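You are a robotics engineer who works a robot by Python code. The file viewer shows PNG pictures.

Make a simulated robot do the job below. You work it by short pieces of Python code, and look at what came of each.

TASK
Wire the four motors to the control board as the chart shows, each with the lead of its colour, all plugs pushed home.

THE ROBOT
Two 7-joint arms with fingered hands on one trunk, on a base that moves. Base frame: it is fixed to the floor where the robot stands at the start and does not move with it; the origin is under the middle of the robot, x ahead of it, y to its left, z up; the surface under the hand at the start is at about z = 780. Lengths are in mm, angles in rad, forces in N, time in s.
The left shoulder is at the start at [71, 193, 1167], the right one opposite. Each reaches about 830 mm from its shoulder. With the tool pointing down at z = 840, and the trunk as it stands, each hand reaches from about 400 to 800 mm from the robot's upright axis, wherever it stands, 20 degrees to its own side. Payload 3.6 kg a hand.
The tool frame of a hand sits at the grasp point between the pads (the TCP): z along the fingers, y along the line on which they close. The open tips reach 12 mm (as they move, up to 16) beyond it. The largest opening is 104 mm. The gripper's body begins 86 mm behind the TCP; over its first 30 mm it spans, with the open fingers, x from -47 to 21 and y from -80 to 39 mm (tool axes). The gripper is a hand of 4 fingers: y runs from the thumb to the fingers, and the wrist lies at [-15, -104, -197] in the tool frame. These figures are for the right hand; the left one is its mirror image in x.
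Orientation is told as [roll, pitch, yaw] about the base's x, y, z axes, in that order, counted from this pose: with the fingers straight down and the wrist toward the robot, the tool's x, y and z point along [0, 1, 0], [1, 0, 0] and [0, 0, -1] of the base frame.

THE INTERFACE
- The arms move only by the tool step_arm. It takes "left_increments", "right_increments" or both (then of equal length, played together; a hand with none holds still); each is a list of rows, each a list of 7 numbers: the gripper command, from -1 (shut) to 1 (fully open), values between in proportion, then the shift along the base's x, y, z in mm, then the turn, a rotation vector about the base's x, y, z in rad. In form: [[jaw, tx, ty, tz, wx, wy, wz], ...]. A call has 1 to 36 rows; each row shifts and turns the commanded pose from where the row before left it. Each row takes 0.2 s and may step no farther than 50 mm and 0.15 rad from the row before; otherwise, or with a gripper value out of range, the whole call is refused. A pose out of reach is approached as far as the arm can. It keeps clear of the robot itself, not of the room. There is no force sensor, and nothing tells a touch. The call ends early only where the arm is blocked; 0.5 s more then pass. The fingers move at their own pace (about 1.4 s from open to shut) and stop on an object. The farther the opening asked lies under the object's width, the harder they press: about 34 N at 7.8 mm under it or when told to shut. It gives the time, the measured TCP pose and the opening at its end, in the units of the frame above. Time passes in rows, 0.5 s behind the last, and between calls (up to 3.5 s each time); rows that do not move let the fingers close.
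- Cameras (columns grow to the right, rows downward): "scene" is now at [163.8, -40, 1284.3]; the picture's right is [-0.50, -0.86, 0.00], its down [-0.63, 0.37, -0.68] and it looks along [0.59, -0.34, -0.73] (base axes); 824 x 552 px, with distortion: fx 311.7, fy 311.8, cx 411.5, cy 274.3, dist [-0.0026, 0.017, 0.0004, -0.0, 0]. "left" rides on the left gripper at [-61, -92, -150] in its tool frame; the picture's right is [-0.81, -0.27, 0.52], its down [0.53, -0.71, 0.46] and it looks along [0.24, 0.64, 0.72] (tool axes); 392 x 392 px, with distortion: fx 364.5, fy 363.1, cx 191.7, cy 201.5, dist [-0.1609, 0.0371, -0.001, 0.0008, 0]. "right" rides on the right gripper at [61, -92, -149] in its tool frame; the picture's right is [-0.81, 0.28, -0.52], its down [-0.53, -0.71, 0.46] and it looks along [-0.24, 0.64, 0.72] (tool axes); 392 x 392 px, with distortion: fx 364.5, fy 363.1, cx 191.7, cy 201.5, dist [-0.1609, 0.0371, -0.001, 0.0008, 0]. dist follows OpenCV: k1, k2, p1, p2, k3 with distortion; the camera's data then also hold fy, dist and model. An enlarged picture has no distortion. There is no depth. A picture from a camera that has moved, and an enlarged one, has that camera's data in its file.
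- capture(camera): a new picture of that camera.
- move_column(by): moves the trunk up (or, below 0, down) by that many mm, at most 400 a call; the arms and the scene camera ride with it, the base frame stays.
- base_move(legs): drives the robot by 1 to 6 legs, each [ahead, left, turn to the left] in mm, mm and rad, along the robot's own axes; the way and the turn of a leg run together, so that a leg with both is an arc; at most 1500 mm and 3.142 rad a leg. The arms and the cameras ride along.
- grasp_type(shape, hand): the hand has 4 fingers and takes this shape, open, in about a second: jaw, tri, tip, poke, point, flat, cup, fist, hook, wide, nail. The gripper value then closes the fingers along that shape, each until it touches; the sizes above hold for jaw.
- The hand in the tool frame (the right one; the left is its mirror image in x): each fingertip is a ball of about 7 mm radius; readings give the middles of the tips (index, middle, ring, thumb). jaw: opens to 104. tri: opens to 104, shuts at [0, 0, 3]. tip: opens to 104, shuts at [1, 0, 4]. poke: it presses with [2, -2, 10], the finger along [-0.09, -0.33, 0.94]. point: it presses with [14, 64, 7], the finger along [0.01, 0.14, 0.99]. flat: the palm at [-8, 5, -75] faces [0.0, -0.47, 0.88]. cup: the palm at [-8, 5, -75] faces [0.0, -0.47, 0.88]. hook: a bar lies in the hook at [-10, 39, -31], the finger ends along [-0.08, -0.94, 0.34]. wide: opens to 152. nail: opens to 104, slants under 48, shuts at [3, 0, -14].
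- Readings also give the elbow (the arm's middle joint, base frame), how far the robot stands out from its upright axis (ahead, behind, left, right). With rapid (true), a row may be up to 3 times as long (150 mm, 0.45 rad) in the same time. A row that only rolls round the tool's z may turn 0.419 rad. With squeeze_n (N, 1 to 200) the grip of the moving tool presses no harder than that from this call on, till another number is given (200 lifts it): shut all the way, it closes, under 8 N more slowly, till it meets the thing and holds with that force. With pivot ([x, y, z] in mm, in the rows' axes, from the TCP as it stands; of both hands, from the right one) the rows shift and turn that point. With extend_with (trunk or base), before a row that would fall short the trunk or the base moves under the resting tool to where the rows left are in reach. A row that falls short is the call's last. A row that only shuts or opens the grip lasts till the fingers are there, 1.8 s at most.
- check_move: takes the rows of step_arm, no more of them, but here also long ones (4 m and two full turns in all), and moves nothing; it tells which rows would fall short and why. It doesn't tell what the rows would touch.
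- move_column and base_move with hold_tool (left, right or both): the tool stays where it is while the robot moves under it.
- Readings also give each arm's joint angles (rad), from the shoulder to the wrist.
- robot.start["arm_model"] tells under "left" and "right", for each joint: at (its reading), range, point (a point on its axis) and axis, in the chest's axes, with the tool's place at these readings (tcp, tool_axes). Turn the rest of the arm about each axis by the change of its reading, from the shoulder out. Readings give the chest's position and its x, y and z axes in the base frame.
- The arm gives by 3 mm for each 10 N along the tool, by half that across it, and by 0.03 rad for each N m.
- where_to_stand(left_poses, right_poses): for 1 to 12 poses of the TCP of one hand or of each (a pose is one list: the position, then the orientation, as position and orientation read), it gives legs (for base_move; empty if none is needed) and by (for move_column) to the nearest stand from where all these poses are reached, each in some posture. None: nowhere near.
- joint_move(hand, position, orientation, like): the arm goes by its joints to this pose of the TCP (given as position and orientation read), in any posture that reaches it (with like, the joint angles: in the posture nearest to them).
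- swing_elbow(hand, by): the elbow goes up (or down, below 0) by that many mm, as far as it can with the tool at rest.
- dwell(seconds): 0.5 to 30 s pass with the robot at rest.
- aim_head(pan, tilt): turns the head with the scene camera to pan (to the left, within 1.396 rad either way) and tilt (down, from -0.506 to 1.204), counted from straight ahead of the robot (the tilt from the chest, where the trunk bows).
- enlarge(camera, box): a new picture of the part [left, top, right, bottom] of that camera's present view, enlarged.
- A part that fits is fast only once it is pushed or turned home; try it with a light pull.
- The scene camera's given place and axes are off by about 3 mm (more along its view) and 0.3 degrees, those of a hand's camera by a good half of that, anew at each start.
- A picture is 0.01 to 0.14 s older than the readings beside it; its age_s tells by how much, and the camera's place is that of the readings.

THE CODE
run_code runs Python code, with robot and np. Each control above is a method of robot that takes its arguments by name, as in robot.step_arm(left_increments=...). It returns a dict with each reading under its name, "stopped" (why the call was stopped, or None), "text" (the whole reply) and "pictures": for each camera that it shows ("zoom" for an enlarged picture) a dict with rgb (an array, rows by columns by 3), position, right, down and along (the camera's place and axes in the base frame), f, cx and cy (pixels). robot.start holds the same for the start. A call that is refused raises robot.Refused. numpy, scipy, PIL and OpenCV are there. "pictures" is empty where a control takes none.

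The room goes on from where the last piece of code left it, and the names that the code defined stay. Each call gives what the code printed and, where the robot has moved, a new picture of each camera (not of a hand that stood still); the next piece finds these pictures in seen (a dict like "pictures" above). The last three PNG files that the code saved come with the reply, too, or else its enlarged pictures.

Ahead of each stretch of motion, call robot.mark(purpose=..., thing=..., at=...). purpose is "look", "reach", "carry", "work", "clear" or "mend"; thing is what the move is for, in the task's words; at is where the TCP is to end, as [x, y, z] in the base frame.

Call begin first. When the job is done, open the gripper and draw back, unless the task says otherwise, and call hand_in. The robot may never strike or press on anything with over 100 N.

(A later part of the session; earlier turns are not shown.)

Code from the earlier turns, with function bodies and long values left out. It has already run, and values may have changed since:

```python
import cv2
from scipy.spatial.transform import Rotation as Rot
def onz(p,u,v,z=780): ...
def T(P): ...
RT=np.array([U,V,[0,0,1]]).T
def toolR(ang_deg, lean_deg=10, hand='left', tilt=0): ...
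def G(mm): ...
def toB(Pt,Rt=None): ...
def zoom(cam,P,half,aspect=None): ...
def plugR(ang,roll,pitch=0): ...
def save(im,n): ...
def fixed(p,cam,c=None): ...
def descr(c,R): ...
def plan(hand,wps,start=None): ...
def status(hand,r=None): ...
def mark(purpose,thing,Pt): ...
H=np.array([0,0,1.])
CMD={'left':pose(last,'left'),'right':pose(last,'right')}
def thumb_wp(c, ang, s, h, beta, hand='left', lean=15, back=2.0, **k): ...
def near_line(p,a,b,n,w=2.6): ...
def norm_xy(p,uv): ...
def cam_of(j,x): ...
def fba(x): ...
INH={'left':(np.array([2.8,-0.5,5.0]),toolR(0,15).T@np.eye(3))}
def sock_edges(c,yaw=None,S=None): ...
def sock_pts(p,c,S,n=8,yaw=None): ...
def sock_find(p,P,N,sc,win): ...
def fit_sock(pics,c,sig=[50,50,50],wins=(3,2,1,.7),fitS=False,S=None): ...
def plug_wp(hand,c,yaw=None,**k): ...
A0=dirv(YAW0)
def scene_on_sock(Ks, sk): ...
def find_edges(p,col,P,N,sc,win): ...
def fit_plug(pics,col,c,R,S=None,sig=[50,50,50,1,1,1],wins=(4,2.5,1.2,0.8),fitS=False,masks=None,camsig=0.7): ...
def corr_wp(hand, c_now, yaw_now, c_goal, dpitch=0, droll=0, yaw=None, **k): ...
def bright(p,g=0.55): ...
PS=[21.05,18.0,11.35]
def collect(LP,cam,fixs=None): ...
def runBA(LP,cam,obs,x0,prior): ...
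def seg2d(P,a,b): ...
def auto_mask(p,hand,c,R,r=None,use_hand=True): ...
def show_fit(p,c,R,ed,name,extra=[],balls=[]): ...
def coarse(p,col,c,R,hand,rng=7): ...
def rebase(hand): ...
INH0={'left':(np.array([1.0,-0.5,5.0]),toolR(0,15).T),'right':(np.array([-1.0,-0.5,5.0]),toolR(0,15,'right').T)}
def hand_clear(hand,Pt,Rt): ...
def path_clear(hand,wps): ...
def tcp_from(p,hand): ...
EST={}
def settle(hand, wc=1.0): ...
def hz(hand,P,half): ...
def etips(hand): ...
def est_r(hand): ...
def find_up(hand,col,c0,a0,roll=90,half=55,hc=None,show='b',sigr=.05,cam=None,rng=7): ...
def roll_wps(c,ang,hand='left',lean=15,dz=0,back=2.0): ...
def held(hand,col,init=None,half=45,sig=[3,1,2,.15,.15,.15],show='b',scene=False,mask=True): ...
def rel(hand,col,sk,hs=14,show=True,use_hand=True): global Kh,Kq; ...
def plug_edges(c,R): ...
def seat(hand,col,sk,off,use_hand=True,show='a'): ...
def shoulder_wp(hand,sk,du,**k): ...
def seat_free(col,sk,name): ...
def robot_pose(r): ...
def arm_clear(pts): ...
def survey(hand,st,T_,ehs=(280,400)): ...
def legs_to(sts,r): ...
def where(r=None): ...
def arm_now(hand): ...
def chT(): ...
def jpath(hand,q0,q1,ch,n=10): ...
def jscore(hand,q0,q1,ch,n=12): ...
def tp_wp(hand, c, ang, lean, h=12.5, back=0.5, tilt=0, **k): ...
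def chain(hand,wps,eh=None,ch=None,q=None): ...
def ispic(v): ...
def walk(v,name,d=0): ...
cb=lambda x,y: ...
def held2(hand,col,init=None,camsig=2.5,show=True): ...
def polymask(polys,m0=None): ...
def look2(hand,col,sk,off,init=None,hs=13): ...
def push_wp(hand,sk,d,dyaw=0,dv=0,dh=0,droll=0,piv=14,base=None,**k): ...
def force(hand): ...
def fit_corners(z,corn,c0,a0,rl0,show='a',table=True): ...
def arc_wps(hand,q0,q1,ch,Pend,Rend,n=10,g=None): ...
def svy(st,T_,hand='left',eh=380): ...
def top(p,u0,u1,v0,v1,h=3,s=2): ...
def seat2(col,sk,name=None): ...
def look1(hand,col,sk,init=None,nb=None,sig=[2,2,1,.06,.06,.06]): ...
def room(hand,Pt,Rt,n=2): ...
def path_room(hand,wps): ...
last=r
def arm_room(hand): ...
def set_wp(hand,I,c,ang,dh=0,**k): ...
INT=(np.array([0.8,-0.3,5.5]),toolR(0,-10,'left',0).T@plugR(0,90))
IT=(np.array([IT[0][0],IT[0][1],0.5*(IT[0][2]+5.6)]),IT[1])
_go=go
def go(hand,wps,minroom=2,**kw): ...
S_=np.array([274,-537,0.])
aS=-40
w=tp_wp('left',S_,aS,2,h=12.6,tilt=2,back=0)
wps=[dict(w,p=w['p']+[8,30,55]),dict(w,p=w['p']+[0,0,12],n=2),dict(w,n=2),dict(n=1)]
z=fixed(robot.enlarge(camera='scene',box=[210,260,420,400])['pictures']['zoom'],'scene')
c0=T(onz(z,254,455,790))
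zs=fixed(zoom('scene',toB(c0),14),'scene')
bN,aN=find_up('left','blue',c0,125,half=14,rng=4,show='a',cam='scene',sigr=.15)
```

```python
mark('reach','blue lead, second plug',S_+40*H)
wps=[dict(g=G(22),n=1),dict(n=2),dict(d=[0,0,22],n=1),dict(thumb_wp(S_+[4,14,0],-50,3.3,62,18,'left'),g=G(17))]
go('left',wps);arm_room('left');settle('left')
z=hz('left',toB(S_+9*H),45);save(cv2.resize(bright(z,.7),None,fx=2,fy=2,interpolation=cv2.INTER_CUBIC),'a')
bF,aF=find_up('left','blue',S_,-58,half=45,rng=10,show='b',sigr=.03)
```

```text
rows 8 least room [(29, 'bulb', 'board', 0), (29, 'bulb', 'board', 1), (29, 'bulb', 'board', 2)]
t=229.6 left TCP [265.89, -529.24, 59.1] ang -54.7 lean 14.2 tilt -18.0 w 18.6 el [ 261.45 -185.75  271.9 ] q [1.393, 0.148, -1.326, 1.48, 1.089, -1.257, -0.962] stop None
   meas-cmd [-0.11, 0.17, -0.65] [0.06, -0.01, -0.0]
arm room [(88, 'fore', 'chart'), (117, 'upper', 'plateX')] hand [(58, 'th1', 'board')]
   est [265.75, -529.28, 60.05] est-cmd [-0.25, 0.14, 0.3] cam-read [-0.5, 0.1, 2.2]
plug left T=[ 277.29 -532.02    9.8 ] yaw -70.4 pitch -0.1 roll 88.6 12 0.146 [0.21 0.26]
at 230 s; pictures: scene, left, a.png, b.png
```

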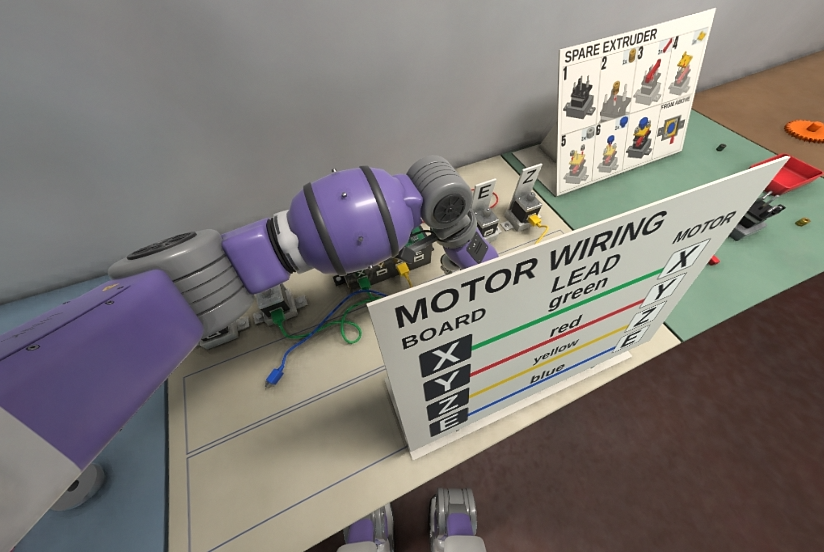

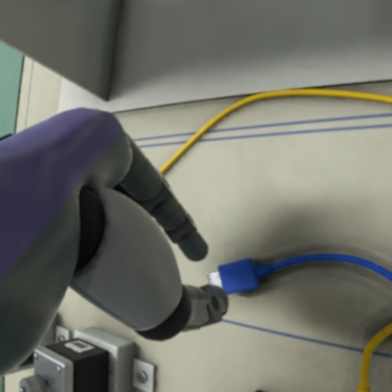

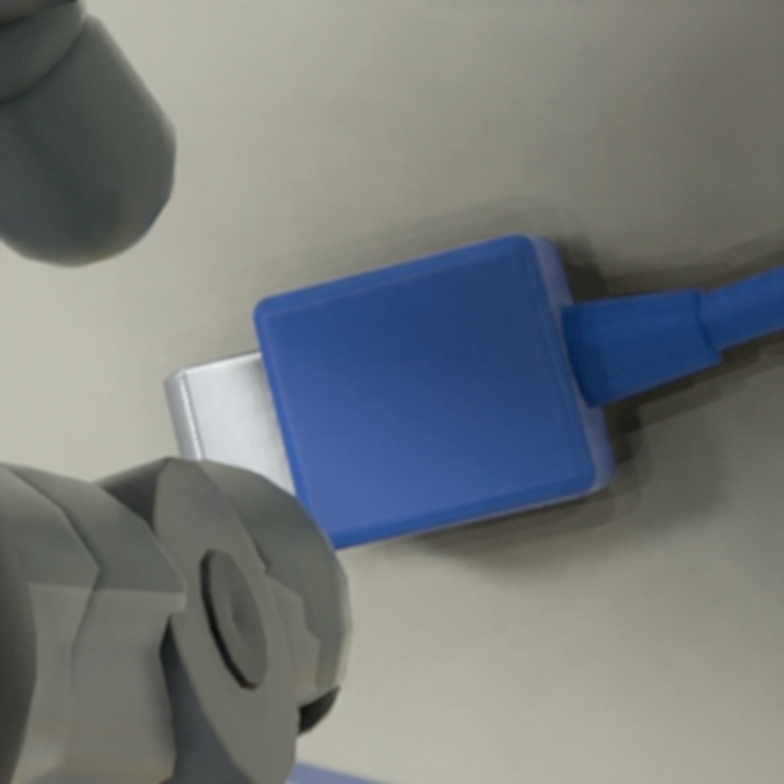

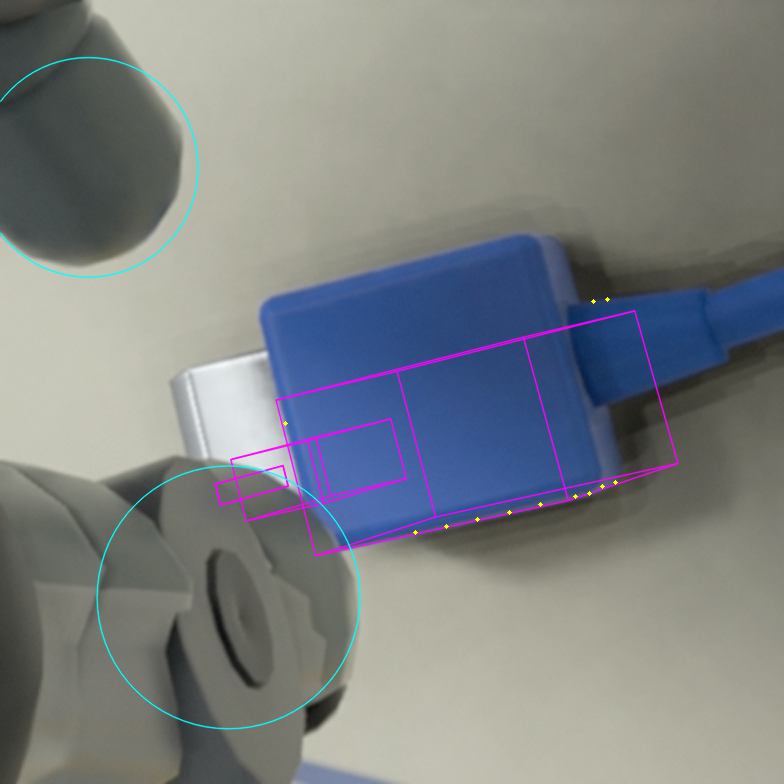

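```python
import inspect
status('left');settle('left',1)
c=np.array([273,-534,0.])
cF,aF=find_up('left','blue',c,-70,roll=0,show='a')
p=robot.capture(camera='scene')['pictures']['scene'];save(bright(p,.8),'b')
p=robot.capture(camera='left')['pictures']['left'];save(bright(p,.8),'c')
print(INH0, INH['left'])
```

```text
t=229.6 left TCP [265.89, -529.24, 59.1] ang -54.7 lean 14.2 tilt -18.0 w 18.6 el [ 261.45 -185.75  271.9 ] q [1.393, 0.148, -1.326, 1.48, 1.089, -1.257, -0.962] stop None
   est [265.67, -529.23, 60.15] est-cmd [-0.08, 0.05, 0.1] cam-read [-0.5, 0.1, 2.2]
plug left T=[ 274.78 -537.07    6.5 ] yaw -70.7 pitch -2.0 roll 0.4 31 0.213 [0.12 0.15]
{'left': (array([ 1. , -0.5,  5. ]), array([[ 0.97,  0.  ,  0.26],
       [ 0.  , -1.  ,  0.  ],
       [ 0.26,  0.  , -0.97]])), 'right': (array([-1. , -0.5,  5. ]), array([[-0.97,  0.  , -0.26],
       [ 0.  ,  1.  ,  0.  ],
       [ 0.26,  0.  , -0.97]]))} (array([-0.93,  0.11,  1.23]), array([[ 0.91,  0.18,  0.37],
       [ 0.12, -0.98,  0.17],
       [ 0.39, -0.12, -0.91]]))
at 230 s; pictures: a.png, b.png, c.png
```

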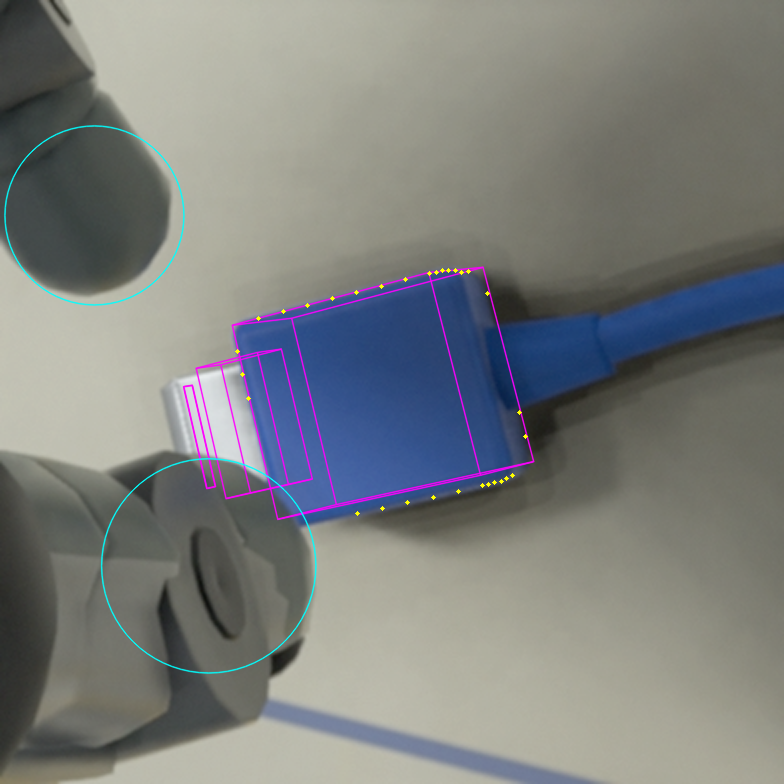

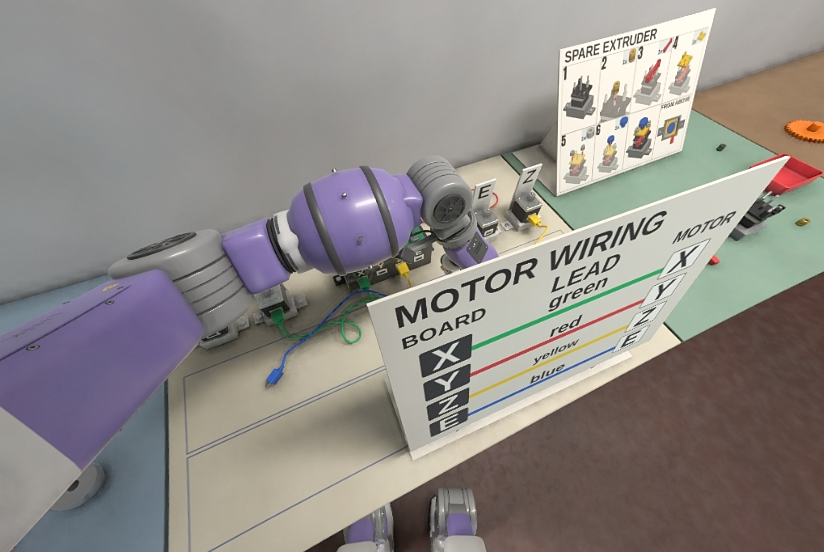

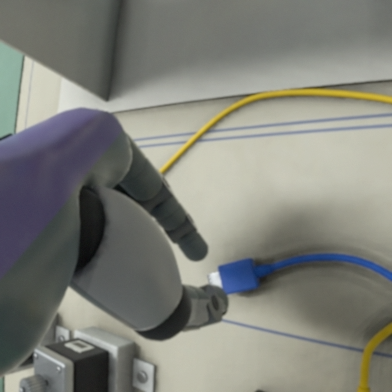

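```python
z=hz('left',toB(np.array([274.8,-537,6.5])),45)
save(bright(z,.5),'b')
for init in ([273.8,-538.0,6.5,-73],[274.8,-538.5,6.5,-71]):
    c=toB(np.array(init[:3]));R=RT@plugR(init[3],0)
    for it in range(2): c,R,S,inf=fit_plug([z],'blue',c,R,sig=[20,20,.01,.1,.1,.3],wins=(2.5,2,1.2,.7),masks=[auto_mask(z,'left',c,R,est_r('left'))])
    print(descr(c,R),inf['n'],inf['rms'])
show_fit(z,c,R,inf['edges'][0],'a')
```

```text
T=[ 275.12 -536.47    6.5 ] yaw -70.1 pitch -7.3 roll 8.3 26 0.1416903687700852
T=[ 275.12 -536.47    6.5 ] yaw -70.1 pitch -7.3 roll 8.3 26 0.14164237926773102
at 230 s; pictures: b.png, a.png
```

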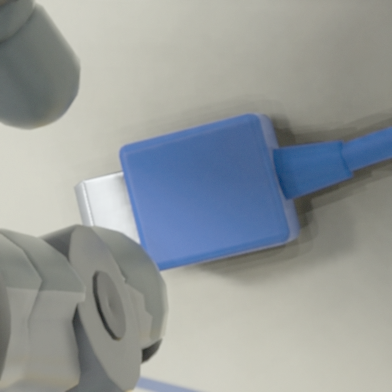

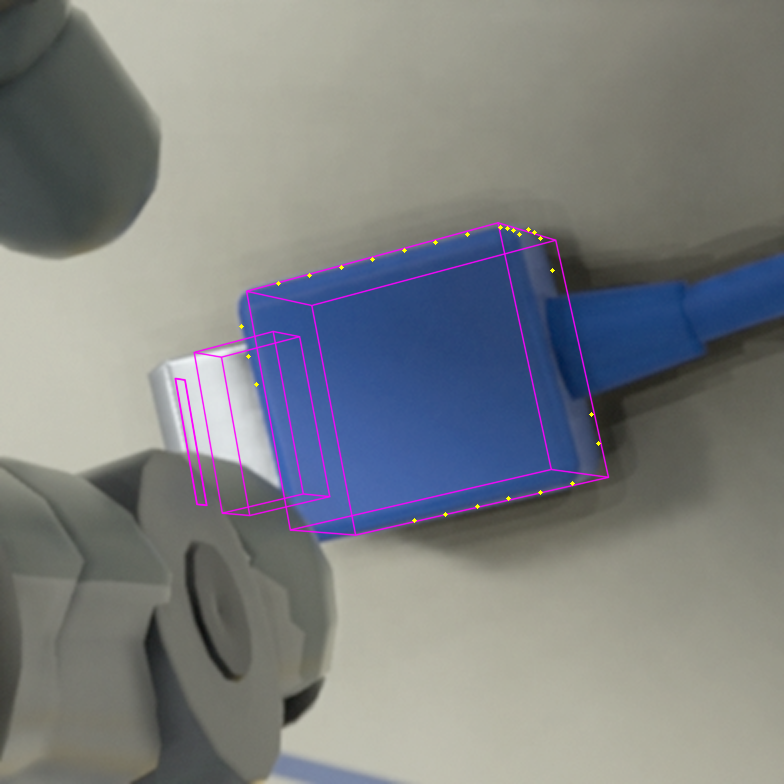

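```python
o=T(z['position']);print('cam',o,PS)
res=[]
for hh in (6.5,9,12,15):
  for pit in (-10,0,10):
    c0=np.array([275,-537.5,6.5]);c0=o+(c0-o)*(hh-o[2])/(6.5-o[2])
    c=toB(c0);R=RT@plugR(-71,0,pit)
    for it in range(2): c,R,S,inf=fit_plug([z],'blue',c,R,sig=[20,20,20,.15,.15,.3],wins=(2.5,2,1.2,.7),masks=[auto_mask(z,'left',c,R,est_r('left'))])
    print(hh,pit,descr(c,R),inf['n'],'%.3f'%inf['rms'],inf['sd']);res.append((inf['rms']/np.sqrt(inf['n']),c,R,inf))
res.sort(key=lambda a:a[0]);_,c,R,inf=res[0];show_fit(z,c,R,inf['edges'][0],'a')
```

```text
cam [ 239.95 -425.24  211.65] [21.05, 18.0, 11.35]
6.5 -10 T=[ 273.72 -532.08   15.43] yaw -70.8 pitch -16.0 roll 0.4 31 0.092 [0.13 0.54 0.95 0.04 0.02 0.01]
6.5 0 T=[ 273.43 -531.57   16.96] yaw -71.4 pitch 13.0 roll -0.9 29 0.075 [0.15 0.54 0.96 0.03 0.02 0.01]
6.5 10 T=[ 273.34 -531.39   17.28] yaw -71.5 pitch 13.5 roll -1.4 28 0.066 [0.15 0.53 0.94 0.03 0.02 0.01]
9 -10 T=[ 273.73 -532.11   15.37] yaw -70.8 pitch -16.0 roll 0.4 31 0.092 [0.13 0.54 0.95 0.04 0.02 0.01]
9 0 T=[ 273.42 -531.54   16.99] yaw -71.4 pitch 13.0 roll -1.0 29 0.074 [0.15 0.54 0.95 0.03 0.02 0.01]
9 10 T=[ 273.38 -531.51   17.06] yaw -71.4 pitch 13.3 roll -1.3 28 0.067 [0.15 0.53 0.95 0.03 0.02 0.01]
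12 -10 T=[ 273.71 -532.03   15.52] yaw -70.8 pitch -16.2 roll 0.4 31 0.092 [0.13 0.54 0.95 0.04 0.02 0.01]
12 0 T=[ 273.43 -531.56   16.96] yaw -71.4 pitch 12.9 roll -0.9 29 0.074 [0.15 0.54 0.96 0.03 0.02 0.01]
12 10 T=[ 273.43 -531.56   16.96] yaw -71.4 pitch 12.9 roll -0.9 29 0.075 [0.15 0.54 0.96 0.03 0.02 0.01]
15 -10 T=[ 273.73 -532.1    15.39] yaw -70.8 pitch -16.0 roll 0.4 31 0.092 [0.13 0.54 0.95 0.04 0.02 0.01]
15 0 T=[ 273.43 -531.56   16.96] yaw -71.4 pitch 12.9 roll -0.9 29 0.074 [0.15 0.54 0.96 0.03 0.02 0.01]
15 10 T=[ 273.42 -531.54   17.  ] yaw -71.4 pitch 13.0 roll -0.9 29 0.074 [0.15 0.54 0.95 0.03 0.02 0.01]
at 230 s; pictures: a.png
```

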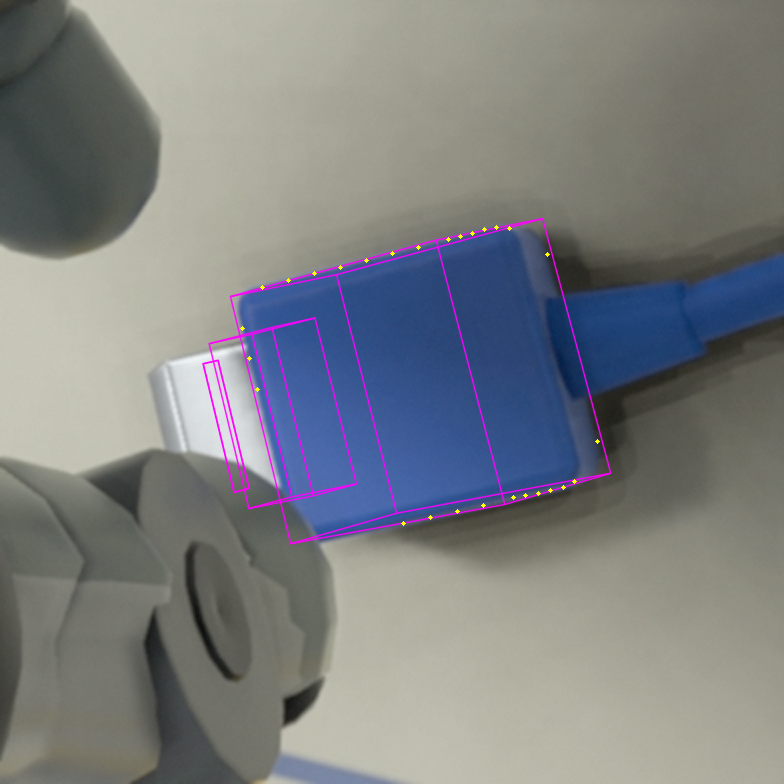

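```python
c=toB(np.array([273.7,-532.1,15.4]));R=RT@plugR(-70.8,0.4,-16)
c,R,S,inf=fit_plug([z],'blue',c,R,sig=[20,20,20,.15,.15,.3],wins=(1.2,.7,.5),masks=[auto_mask(z,'left',c,R,est_r('left'))]);print(descr(c,R),inf['n'],inf['rms'])
show_fit(z,c,R,inf['edges'][0],'a');cF3,RF3=c,R
zz=hz('left',toB(np.array([260,-480,6.5])),110);save(bright(zz,.6),'b')
zz=zoom('scene',toB(np.array([280,-300,6.5])),70);save(bright(zz,.7),'c')
```

```text
T=[ 273.71 -532.03   15.51] yaw -70.8 pitch -16.1 roll 0.4 31 0.09282335997051581
at 230 s; pictures: a.png, b.png, c.png
```

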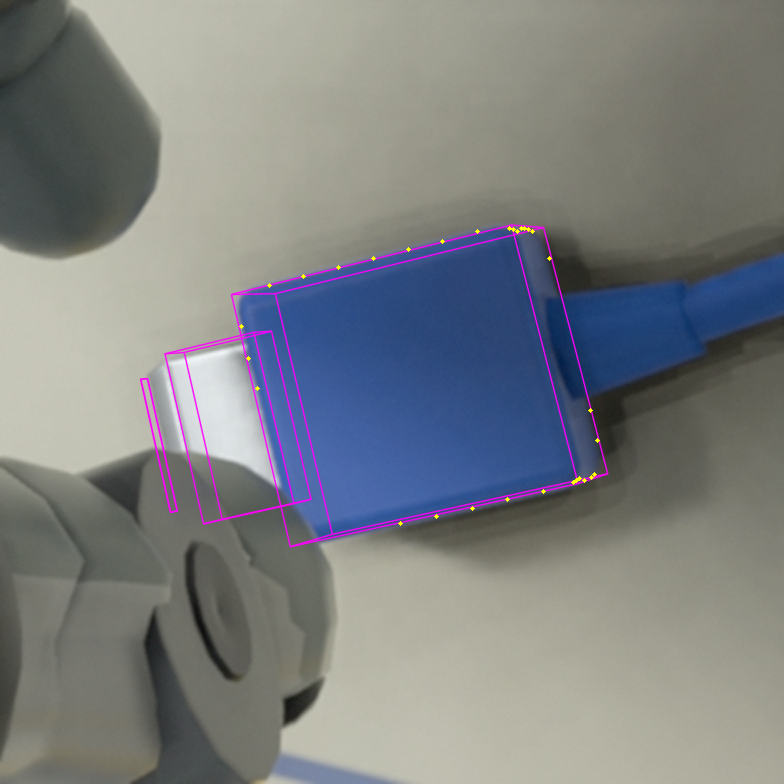

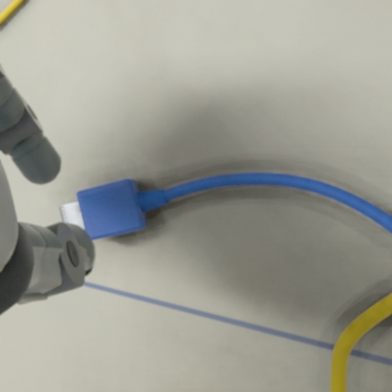

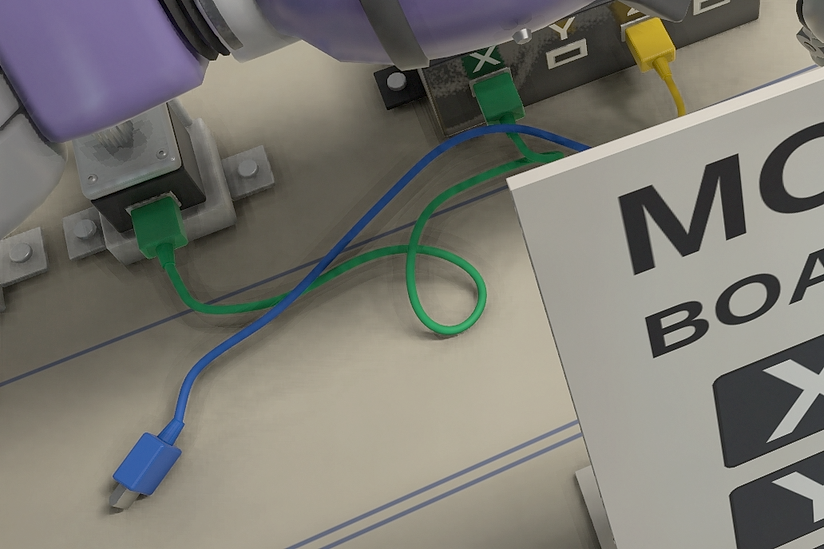

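```python
cFt=T(cF3);RFt=RT.T@RF3
RiF=toolR(0,16,'left').T@plugR(0,0);ciF=np.array([2.3,-0.5,4.5])
Rg=plugR(-70.8,0,-16)@RiF.T;Pg=cFt-Rg@ciF
print(Pg,room('left',Pg,Rg,3))
INH['left']=(ciF,RiF)
sk=np.array([347.4,-491.6,36.95])
wps=[dict(p=Pg-Rg[:,2]*18+4*H,R=Rg,g=G(29),n=4),dict(p=Pg,R=Rg,n=2)]
q=chain('left',wps+[plug_wp('left',np.array([290,-515,42]),yaw=-35),plug_wp('left',sk-A0*27),plug_wp('left',sk-A0*3)])
path_room('left',wps)
print(robot.check_move(left_increments=plan('left',wps+[plug_wp('left',np.array([290,-515,42]),yaw=-35),plug_wp('left',sk-A0*27),plug_wp('left',sk-A0*3)],CMD['left']))['text'])
print(last['left_fingertips'])
```

```text
[ 271.81 -528.11   18.11] [(23, 'bulb', 'board'), (34, 'cam', 'board'), (36, 'palm3', 'board')]
[ 269. -519.   37.] e 0.0 [ 1.17  0.3  -1.08  1.41  1.48 -1.12 -1.87] el [ 238. -127.  226.] wr [ 337. -398.  213.] arm 197 palm 138
[ 272. -528.   18.] e 0.0 [ 1.16  0.25 -1.09  1.31  1.49 -1.1  -1.93] el [ 233. -140.  222.] wr [ 340. -407.  193.] arm 195 palm 147
[ 287. -513.   46.] e 0.0 [ 1.11  0.26 -0.99  1.54  1.07 -1.13 -1.  ] el [ 225. -131.  214.] wr [ 314. -405.  239.] arm 176 cam 137
[ 317. -492.   41.] e 0.0 [ 0.91  0.23 -0.84  1.7   0.51 -1.16 -0.4 ] el [ 181. -121.  177.] wr [ 278. -387.  234.] arm 148 cam 100
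[ 341. -492.   41.] e 0.0 [ 0.95  0.23 -0.82  1.63  0.56 -1.13 -0.45] el [ 191. -125.  185.] wr [ 302. -387.  234.] arm 164 cam 123
rows 6 least room [(23, 'bulb', 'board', 5), (28, 'bulb', 'board', 4), (34, 'bulb', 'board', 3)]
every row is in reach
left fingertips at the last pose, as now bent (base frame): [[679.0, -423.0, 816.0], [675.0, -404.0, 868.0], [689.0, -402.0, 880.0], [682.0, -392.0, 817.0]]
[[0.1, 14.4, 3.9], [8.7, -4.2, -48.1], [24.7, -7.4, -55.0], [0.4, -16.4, 3.1]]
at 230 s; pictures: scene
```

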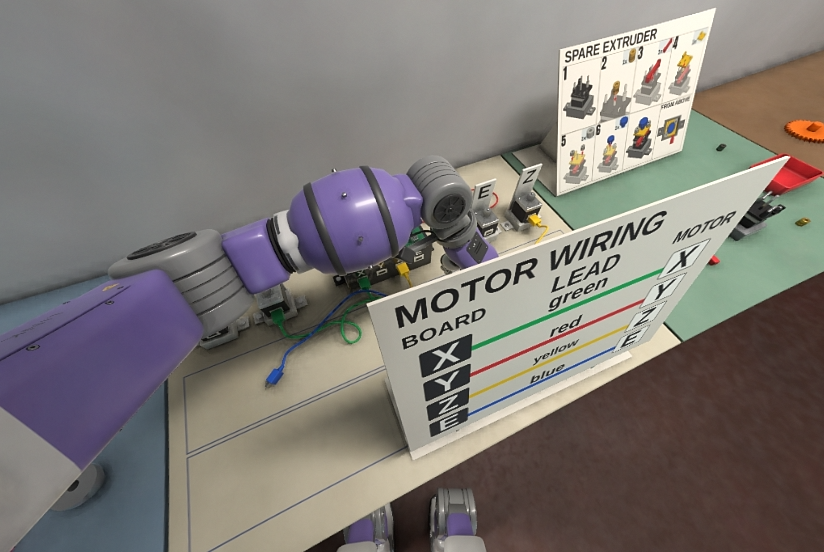

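```python
mark('reach','blue lead, second plug',Pg)
r=go('left',[dict(p=Pg-Rg[:,2]*18+4*H,R=Rg,g=G(29),n=5),dict(p=Pg,R=Rg,n=2)])
settle('left',1)
ci,Ri=held('left','blue')
```

```text
rows 7 least room [(23, 'bulb', 'board', 6), (28, 'bulb', 'board', 5), (34, 'bulb', 'board', 4)]
t=231.3 left TCP [274.23, -529.46, 16.9] ang -70.7 lean 32.0 tilt -0.2 w 30.1 el [ 241.92 -137.59  235.3 ] q [1.216, 0.271, -1.189, 1.311, 1.562, -1.031, -1.932] stop None
   meas-cmd [2.42, -1.35, -1.21] [0.08, -0.15, 0.16]
   est [272.99, -528.33, 17.7] est-cmd [1.18, -0.23, -0.41] cam-read [-1.3, 2.0, 1.2]
held T=[ 275.65 -530.83   13.37] yaw -84.5 pitch -21.0 roll -7.1 in tool [ 0.44 -1.68  5.39] n 26 rms 0.197 sd [0.39 1.12 0.76] [3.06 1.42 1.11]
tips [0.3, 21.8, 3.7] [0.6, -22.3, 3.7] [14.7  14.91]
at 231 s; pictures: scene, left, b.png
```

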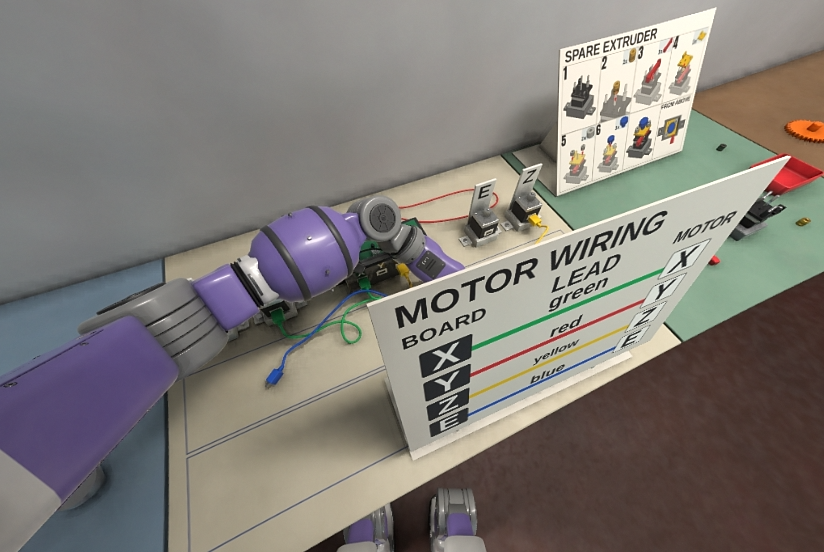

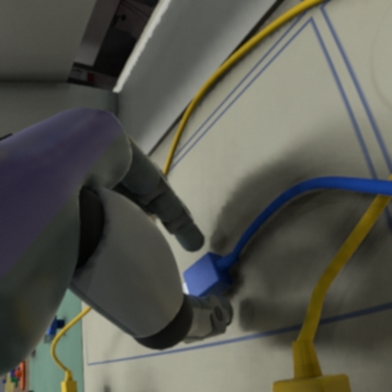

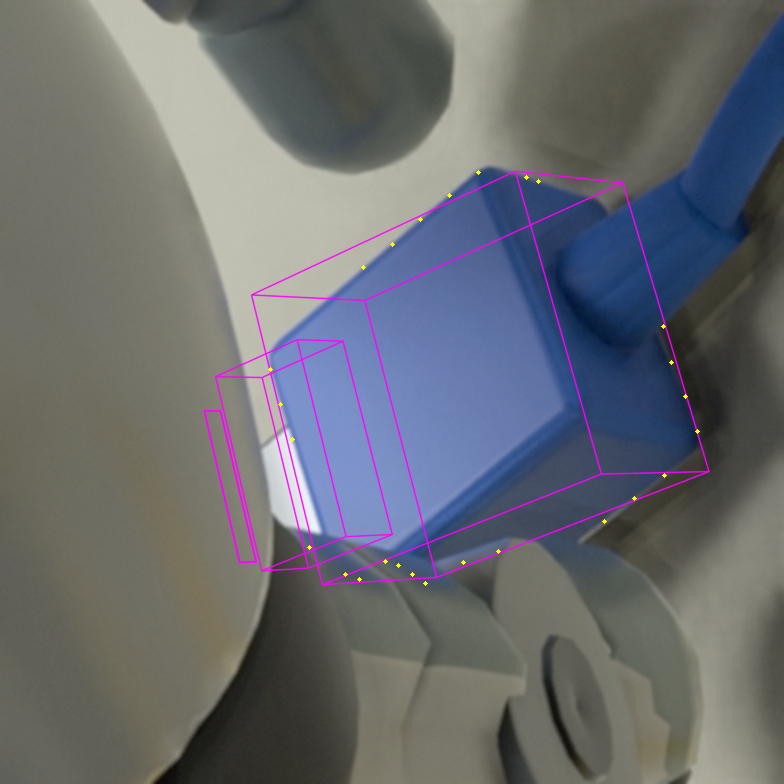

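```python
P,R=EST['left'];z=hz('left',P+R@INH['left'][0],45)
corn=[((-1,1,1),np.array([578,402])/2),((-1,-1,1),np.array([483,165])/2),((1,-1,1),np.array([270,348])/2),((-1,1,-1),np.array([703,448])/2),((-1,-1,-1),np.array([607,205])/2)]
c,R_=fit_corners(z,corn,[273,-532,13],-70,0,show=None,table=False)
c,R_,S,inf=fit_plug([z],'blue',c,R_,sig=[5,5,5,.1,.1,.1],wins=(1.5,1,.7,.5),masks=[auto_mask(z,'left',c,R_,est_r('left'))]);print(descr(c,R_),inf['n'],inf['rms'],inf['sd'],'in tool',R.T@(c-P))
tp=etips('left');show_fit(z,c,R_,inf['edges'][0],'a',balls=[(tp[0],7),(tp[3],7.5)])
```

```text
T=[ 276.44 -531.47   12.91] yaw -70.1 pitch -17.7 roll 2.0 rms px 1.5
T=[ 276.31 -532.28   12.44] yaw -70.5 pitch -17.7 roll -0.3 21 0.022427851013054487 [0.41 0.96 0.69 0.03 0.03 0.02] in tool [ 1.3  -1.83  7.02]
at 231 s; pictures: a.png
```

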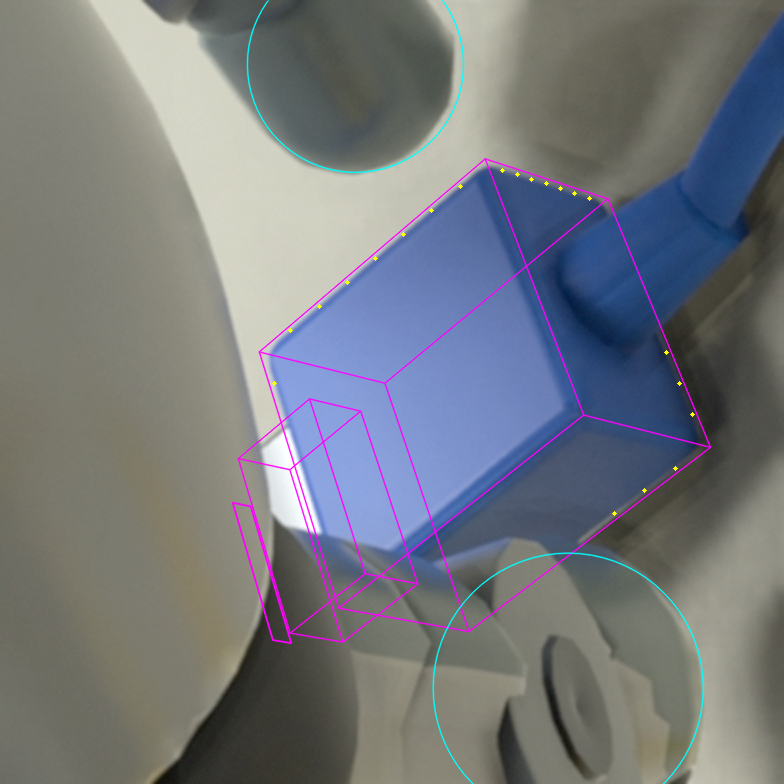

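```python
Rt=RT.T@CMD['left'][1];d=Rt@np.array([-0.8,-0.8,3.0])
mark('reach','blue lead, second plug',T(CMD['left'][0])+d)
r=go('left',[dict(d=d,n=1),dict(n=1),dict(g=G(13),n=1),dict(n=2)],squeeze_n=18)
settle('left',0)
INH['left']=(np.array([2.2,-0.5,4.5]),toolR(0,14.5,'left').T@plugR(0,0))
INH['left']=held('left','blue')
```

```text
rows 5 least room [(20, 'bulb', 'board', 0), (20, 'bulb', 'board', 1), (20, 'bulb', 'board', 2)]
t=233.5 left TCP [274.06, -529.77, 16.8] ang -70.6 lean 32.0 tilt -0.1 w 15.4 el [ 245.16 -141.53  234.  ] q [1.216, 0.267, -1.185, 1.302, 1.566, -1.033, -1.936] stop None
   meas-cmd [0.01, -0.84, 2.06] [0.02, 0.01, 0.2]
   est [274.24, -529.47, 16.84] est-cmd [0.19, -0.54, 2.11] cam-read [0.4, 0.6, 0.1]
held T=[ 277.66 -531.62   12.38] yaw -67.8 pitch -12.2 roll -3.5 in tool [ 0.32 -2.51  5.46] n 17 rms 0.086 sd [0.57 1.31 0.88] [1.67 1.75 1.54]
tips [-12.4, 8.0, 2.3] [6.2, -13.7, 1.3] [ 8.32 19.02]
at 234 s; pictures: scene, left, b.png
```

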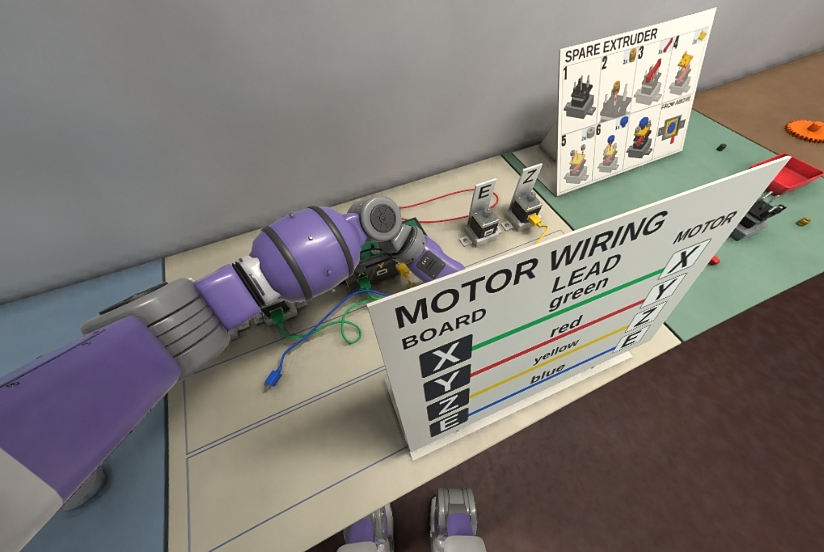

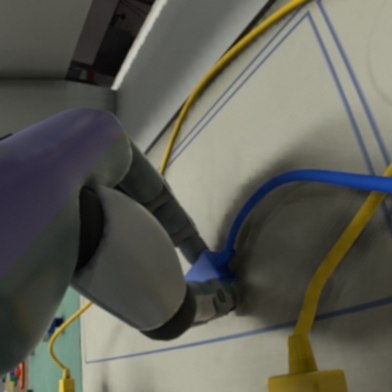

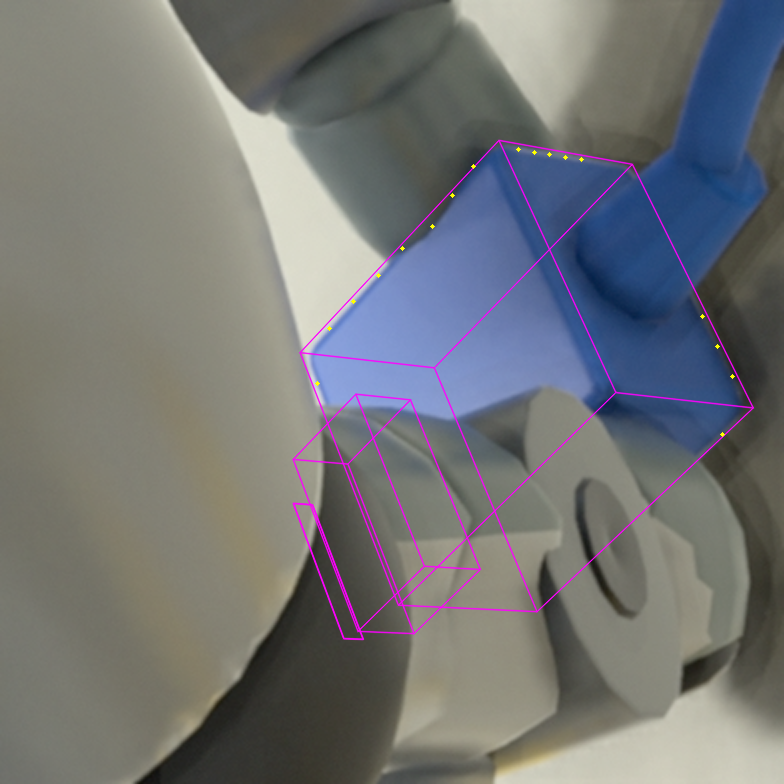

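```python
print(last['text'])
P,R=EST['left'];z=hz('left',P+R@INH['left'][0],60);tp=etips('left')
show_fit(z,P+R@INH['left'][0],R@INH['left'][1],np.zeros((0,2)),'a',balls=[(tp[0],7),(tp[3],7.5)])
save(cv2.resize(bright(z,.5),None,fx=2,fy=2,interpolation=cv2.INTER_CUBIC),'b')
```

```text
time_s: 233.5
left_position: [609.1, -440.5, 796.8]
left_orientation: [0.558, 0.001, -2.885]
left_grip_width: 15.4
left_shape: tip
left_fingertips: [[-12.4, 8.0, 2.3], [9.1, -3.9, -54.3], [25.1, -6.1, -63.1], [6.2, -13.7, 1.3]]
left_joint angles: [1.216, 0.267, -1.185, 1.302, 1.566, -1.033, -1.936]
left_elbow: [612.2, -51.2, 1014.0]
right_position: [198.7, -676.8, 1108.7]
right_orientation: [-0.003, 0.001, -1.216]
right_grip_width: 27.8
right_shape: tip
right_fingertips: [[-0.3, 20.5, 4.5], [-9.1, -4.6, -47.1], [-25.2, -6.5, -55.1], [-0.3, -20.1, 2.8]]
right_joint angles: [1.655, 2.559, -1.134, 2.424, 1.487, -1.044, 0.801]
right_elbow: [-83.7, -412.4, 1308.2]
left joints allow a turn about the tool's z of: [3.316, -1.745]
trunk travel left (down, up): [-449.0, 88.0]
robot x, y, heading: [242.4, -139.8, -0.457]
stands out: [534.0, 260.0, 324.0, 554.0]
chest position: [276.5, -160.5, 1226.3]
chest axes: [[0.8216, -0.4096, -0.3966], [0.4462, 0.895, 0.0], [0.355, -0.177, 0.918]]
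head pan, tilt: [-0.052, 0.998]
at 234 s; pictures: a.png, b.png
```

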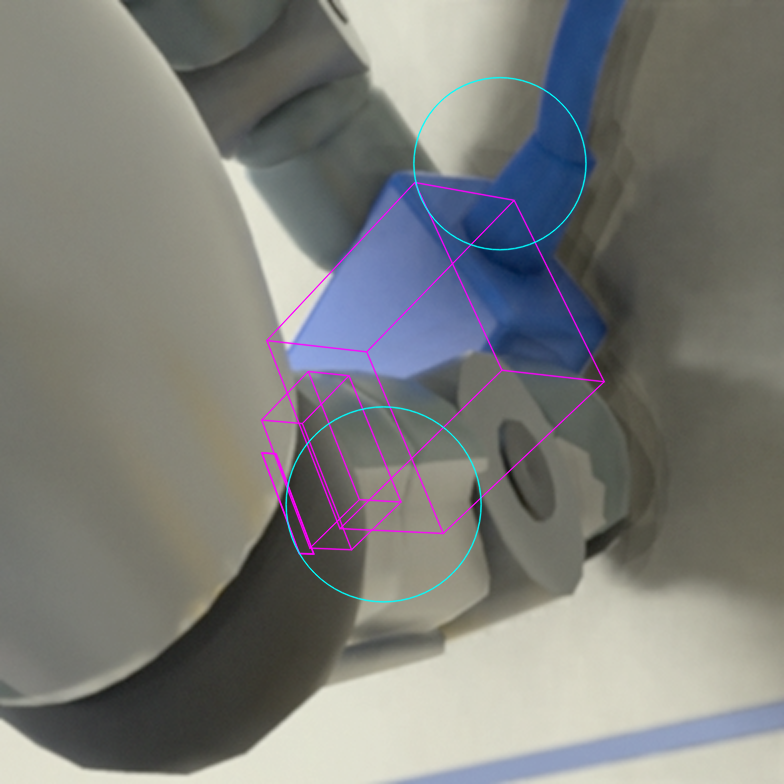

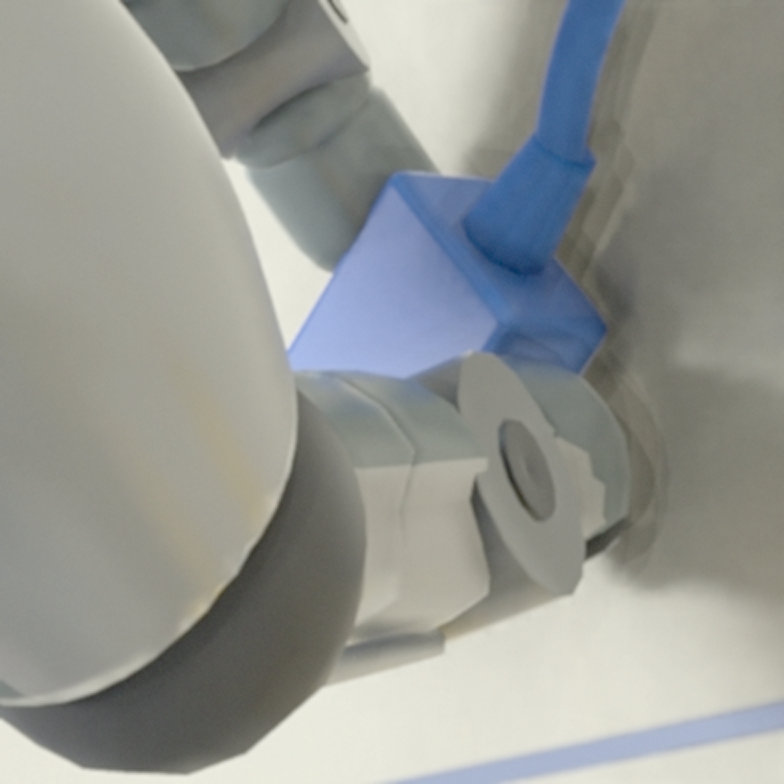

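```python
for i in range(3):
    r=robot.capture(camera='left');print(r.get('time_s'),r.get('left_fingertips'),r.get('left_grip_width'),r.get('left_position'),list(r.keys())[:30] if i==0 else '')
P,R=EST['left'];z=hz('left',P+R@INH['left'][0],60)
save(cv2.resize(bright(z,.5),None,fx=2,fy=2,interpolation=cv2.INTER_CUBIC),'b')
```

```text
None None None None ['stopped', 'text', 'taken', 'pictures']
None None None None 
None None None None 
at 234 s; pictures: b.png
```

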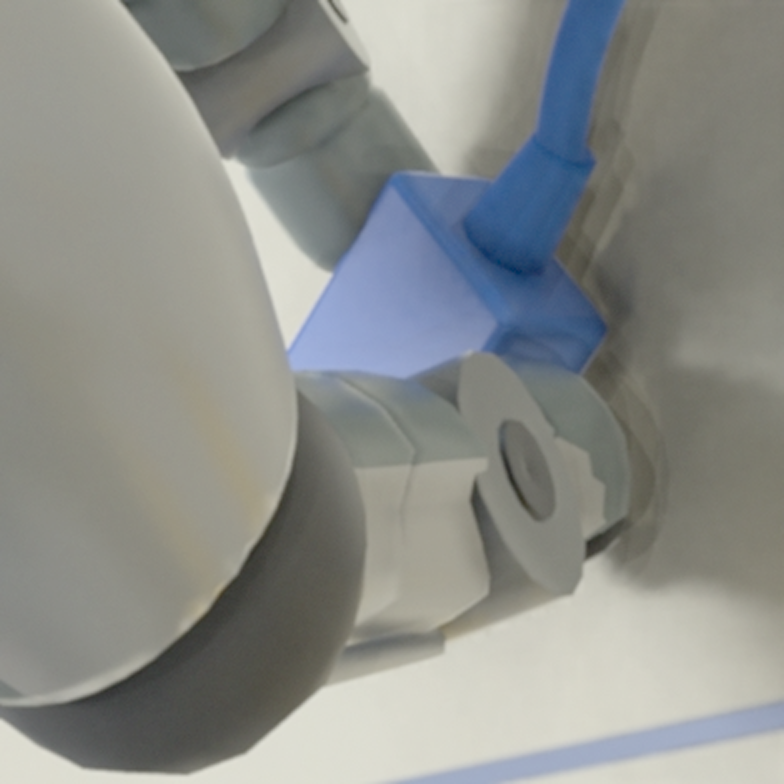

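```python
last=robot.dwell(seconds=0.5);status('left');print(last['left_fingertips']);settle('left',0)
P,R=EST['left'];z=hz('left',P+R@INH['left'][0],60)
corn=[((-1,1,1),np.array([508,325])/2),((-1,-1,1),np.array([398,170])/2),((1,-1,1),np.array([286,355])/2),((-1,1,-1),np.array([608,327])/2)]
c,R_=fit_corners(z,corn,[277,-532,13],-60,0,show=None,table=False)
c,R_,S,inf=fit_plug([z],'blue',c,R_,sig=[3,3,3,.1,.1,.1],wins=(1.5,1,.7,.5),masks=[auto_mask(z,'left',c,R_,est_r('left'))]);print(descr(c,R_),inf['n'],inf['rms'],inf['sd'],'in tool',R.T@(c-P))
tp=etips('left');show_fit(z,c,R_,inf['edges'][0],'a',balls=[(tp[0],7),(tp[3],7.5)])
print('tips in plug',(tp[[0,3]]-c)@R_)
```

```text
t=234.5 left TCP [274.76, -529.72, 13.8] ang -70.8 lean 31.8 tilt -0.2 w 16.8 el [ 245.16 -141.53  234.  ] q [1.215, 0.265, -1.189, 1.297, 1.562, -1.031, -1.939] stop None
[[-0.8, 13.3, 2.7], [9.7, -1.2, -58.7], [24.4, -4.4, -66.6], [-4.8, -15.0, 2.8]]
   est [273.72, -529.29, 14.72] est-cmd [-0.33, -0.36, -0.02] cam-read [-2.1, 0.9, 1.8]
T=[ 275.92 -529.22    8.8 ] yaw -59.1 pitch -6.4 roll -6.7 rms px 0.1
T=[ 276.07 -530.34   10.32] yaw -59.7 pitch -6.2 roll -6.3 6 0.01681874658999809 [1.07 2.28 1.71 0.09 0.07 0.07] in tool [-0.82 -1.86  4.68]
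tips in plug [[ -3.73 -14.83   0.43]
 [ -1.8   13.68   1.23]]
at 235 s; pictures: scene, a.png
```

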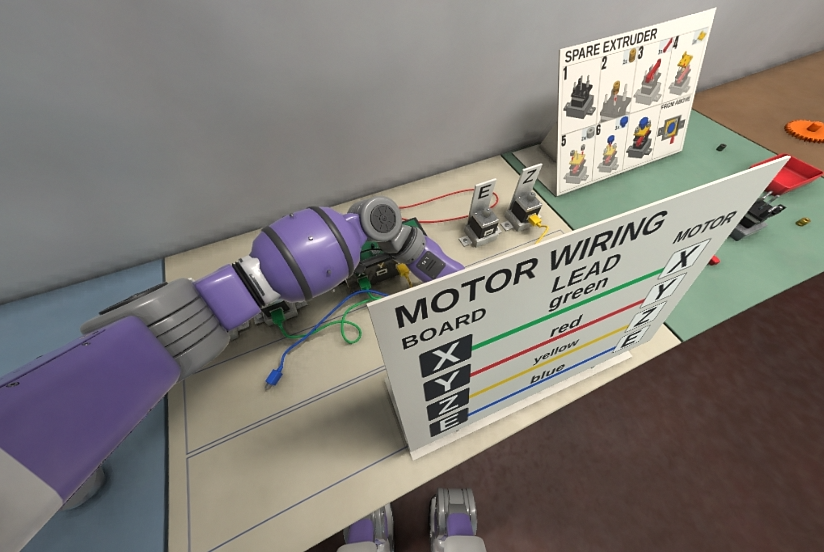

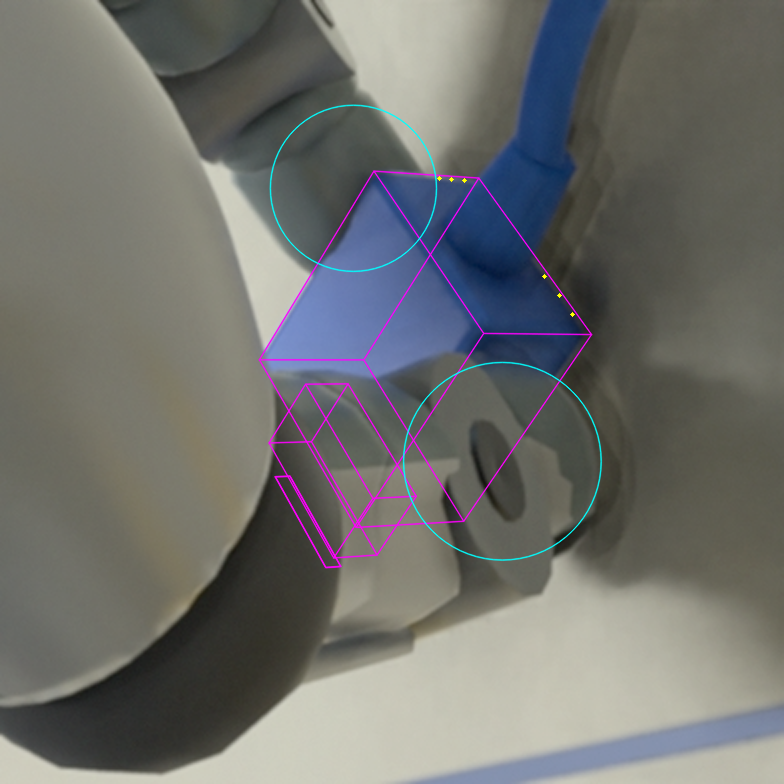

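```python
INH['left']=(R.T@(c-P),R.T@R_)
w1=dict(d=np.array([1,2,16.]),n=2)
w2=plug_wp('left',np.array([288,-512,40]),yaw=-30,n=4);w3=plug_wp('left',sk-A0*36+np.array([0,-1,1]),n=4)
chain('left',[w2,w3,plug_wp('left',sk-A0*3)])
mark('carry','blue lead, plug to board E',w3['p'])
r=go('left',[w1,w2,w3,dict(n=1)],squeeze_n=18)
settle('left',1);INH['left']=held('left','blue')
```

```text
[ 286. -513.   44.] e 0.0 [ 1.13  0.31 -1.08  1.62  0.98 -1.07 -1.06] el [ 230. -120.  217.] wr [ 291. -402.  239.] arm 166 wrist 124
[ 310. -494.   42.] e 0.0 [ 0.97  0.26 -0.96  1.73  0.5  -1.16 -0.53] el [ 195. -118.  186.] wr [ 260. -395.  237.] arm 139 cam 94
[ 343. -494.   41.] e 0.0 [ 1.02  0.27 -0.93  1.64  0.57 -1.11 -0.6 ] el [ 207. -121.  196.] wr [ 293. -394.  236.] arm 163 cam 126
rows 11 least room [(22, 'bulb', 'board', 0), (25, 'bulb', 'board', 1), (27, 'th1', 'board', 9)]
t=237.2 left TCP [309.51, -493.64, 41.6] ang -13.6 lean 24.2 tilt -5.0 w 15.9 el [ 227.4  -103.87  216.5 ] q [1.108, 0.344, -1.15, 1.737, 0.553, -1.07, -0.358] stop None
   meas-cmd [-0.26, 0.61, -0.76] [-0.06, 0.3, 0.31]
   est [309.55, -494.09, 42.14] est-cmd [-0.22, 0.15, -0.22] cam-read [-0.1, -0.8, 0.9]
held T=[ 312.91 -492.34   38.41] yaw -11.0 pitch -3.4 roll 7.2 in tool [ 1.06 -2.06  4.79] n 18 rms 0.074 sd [0.61 0.82 0.89] [1.62 1.64 1.05]
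tips [0.2, 12.7, 3.5] [-1.1, -15.7, 2.1] [37.95 41.15]
at 238 s; pictures: scene, left, b.png
```

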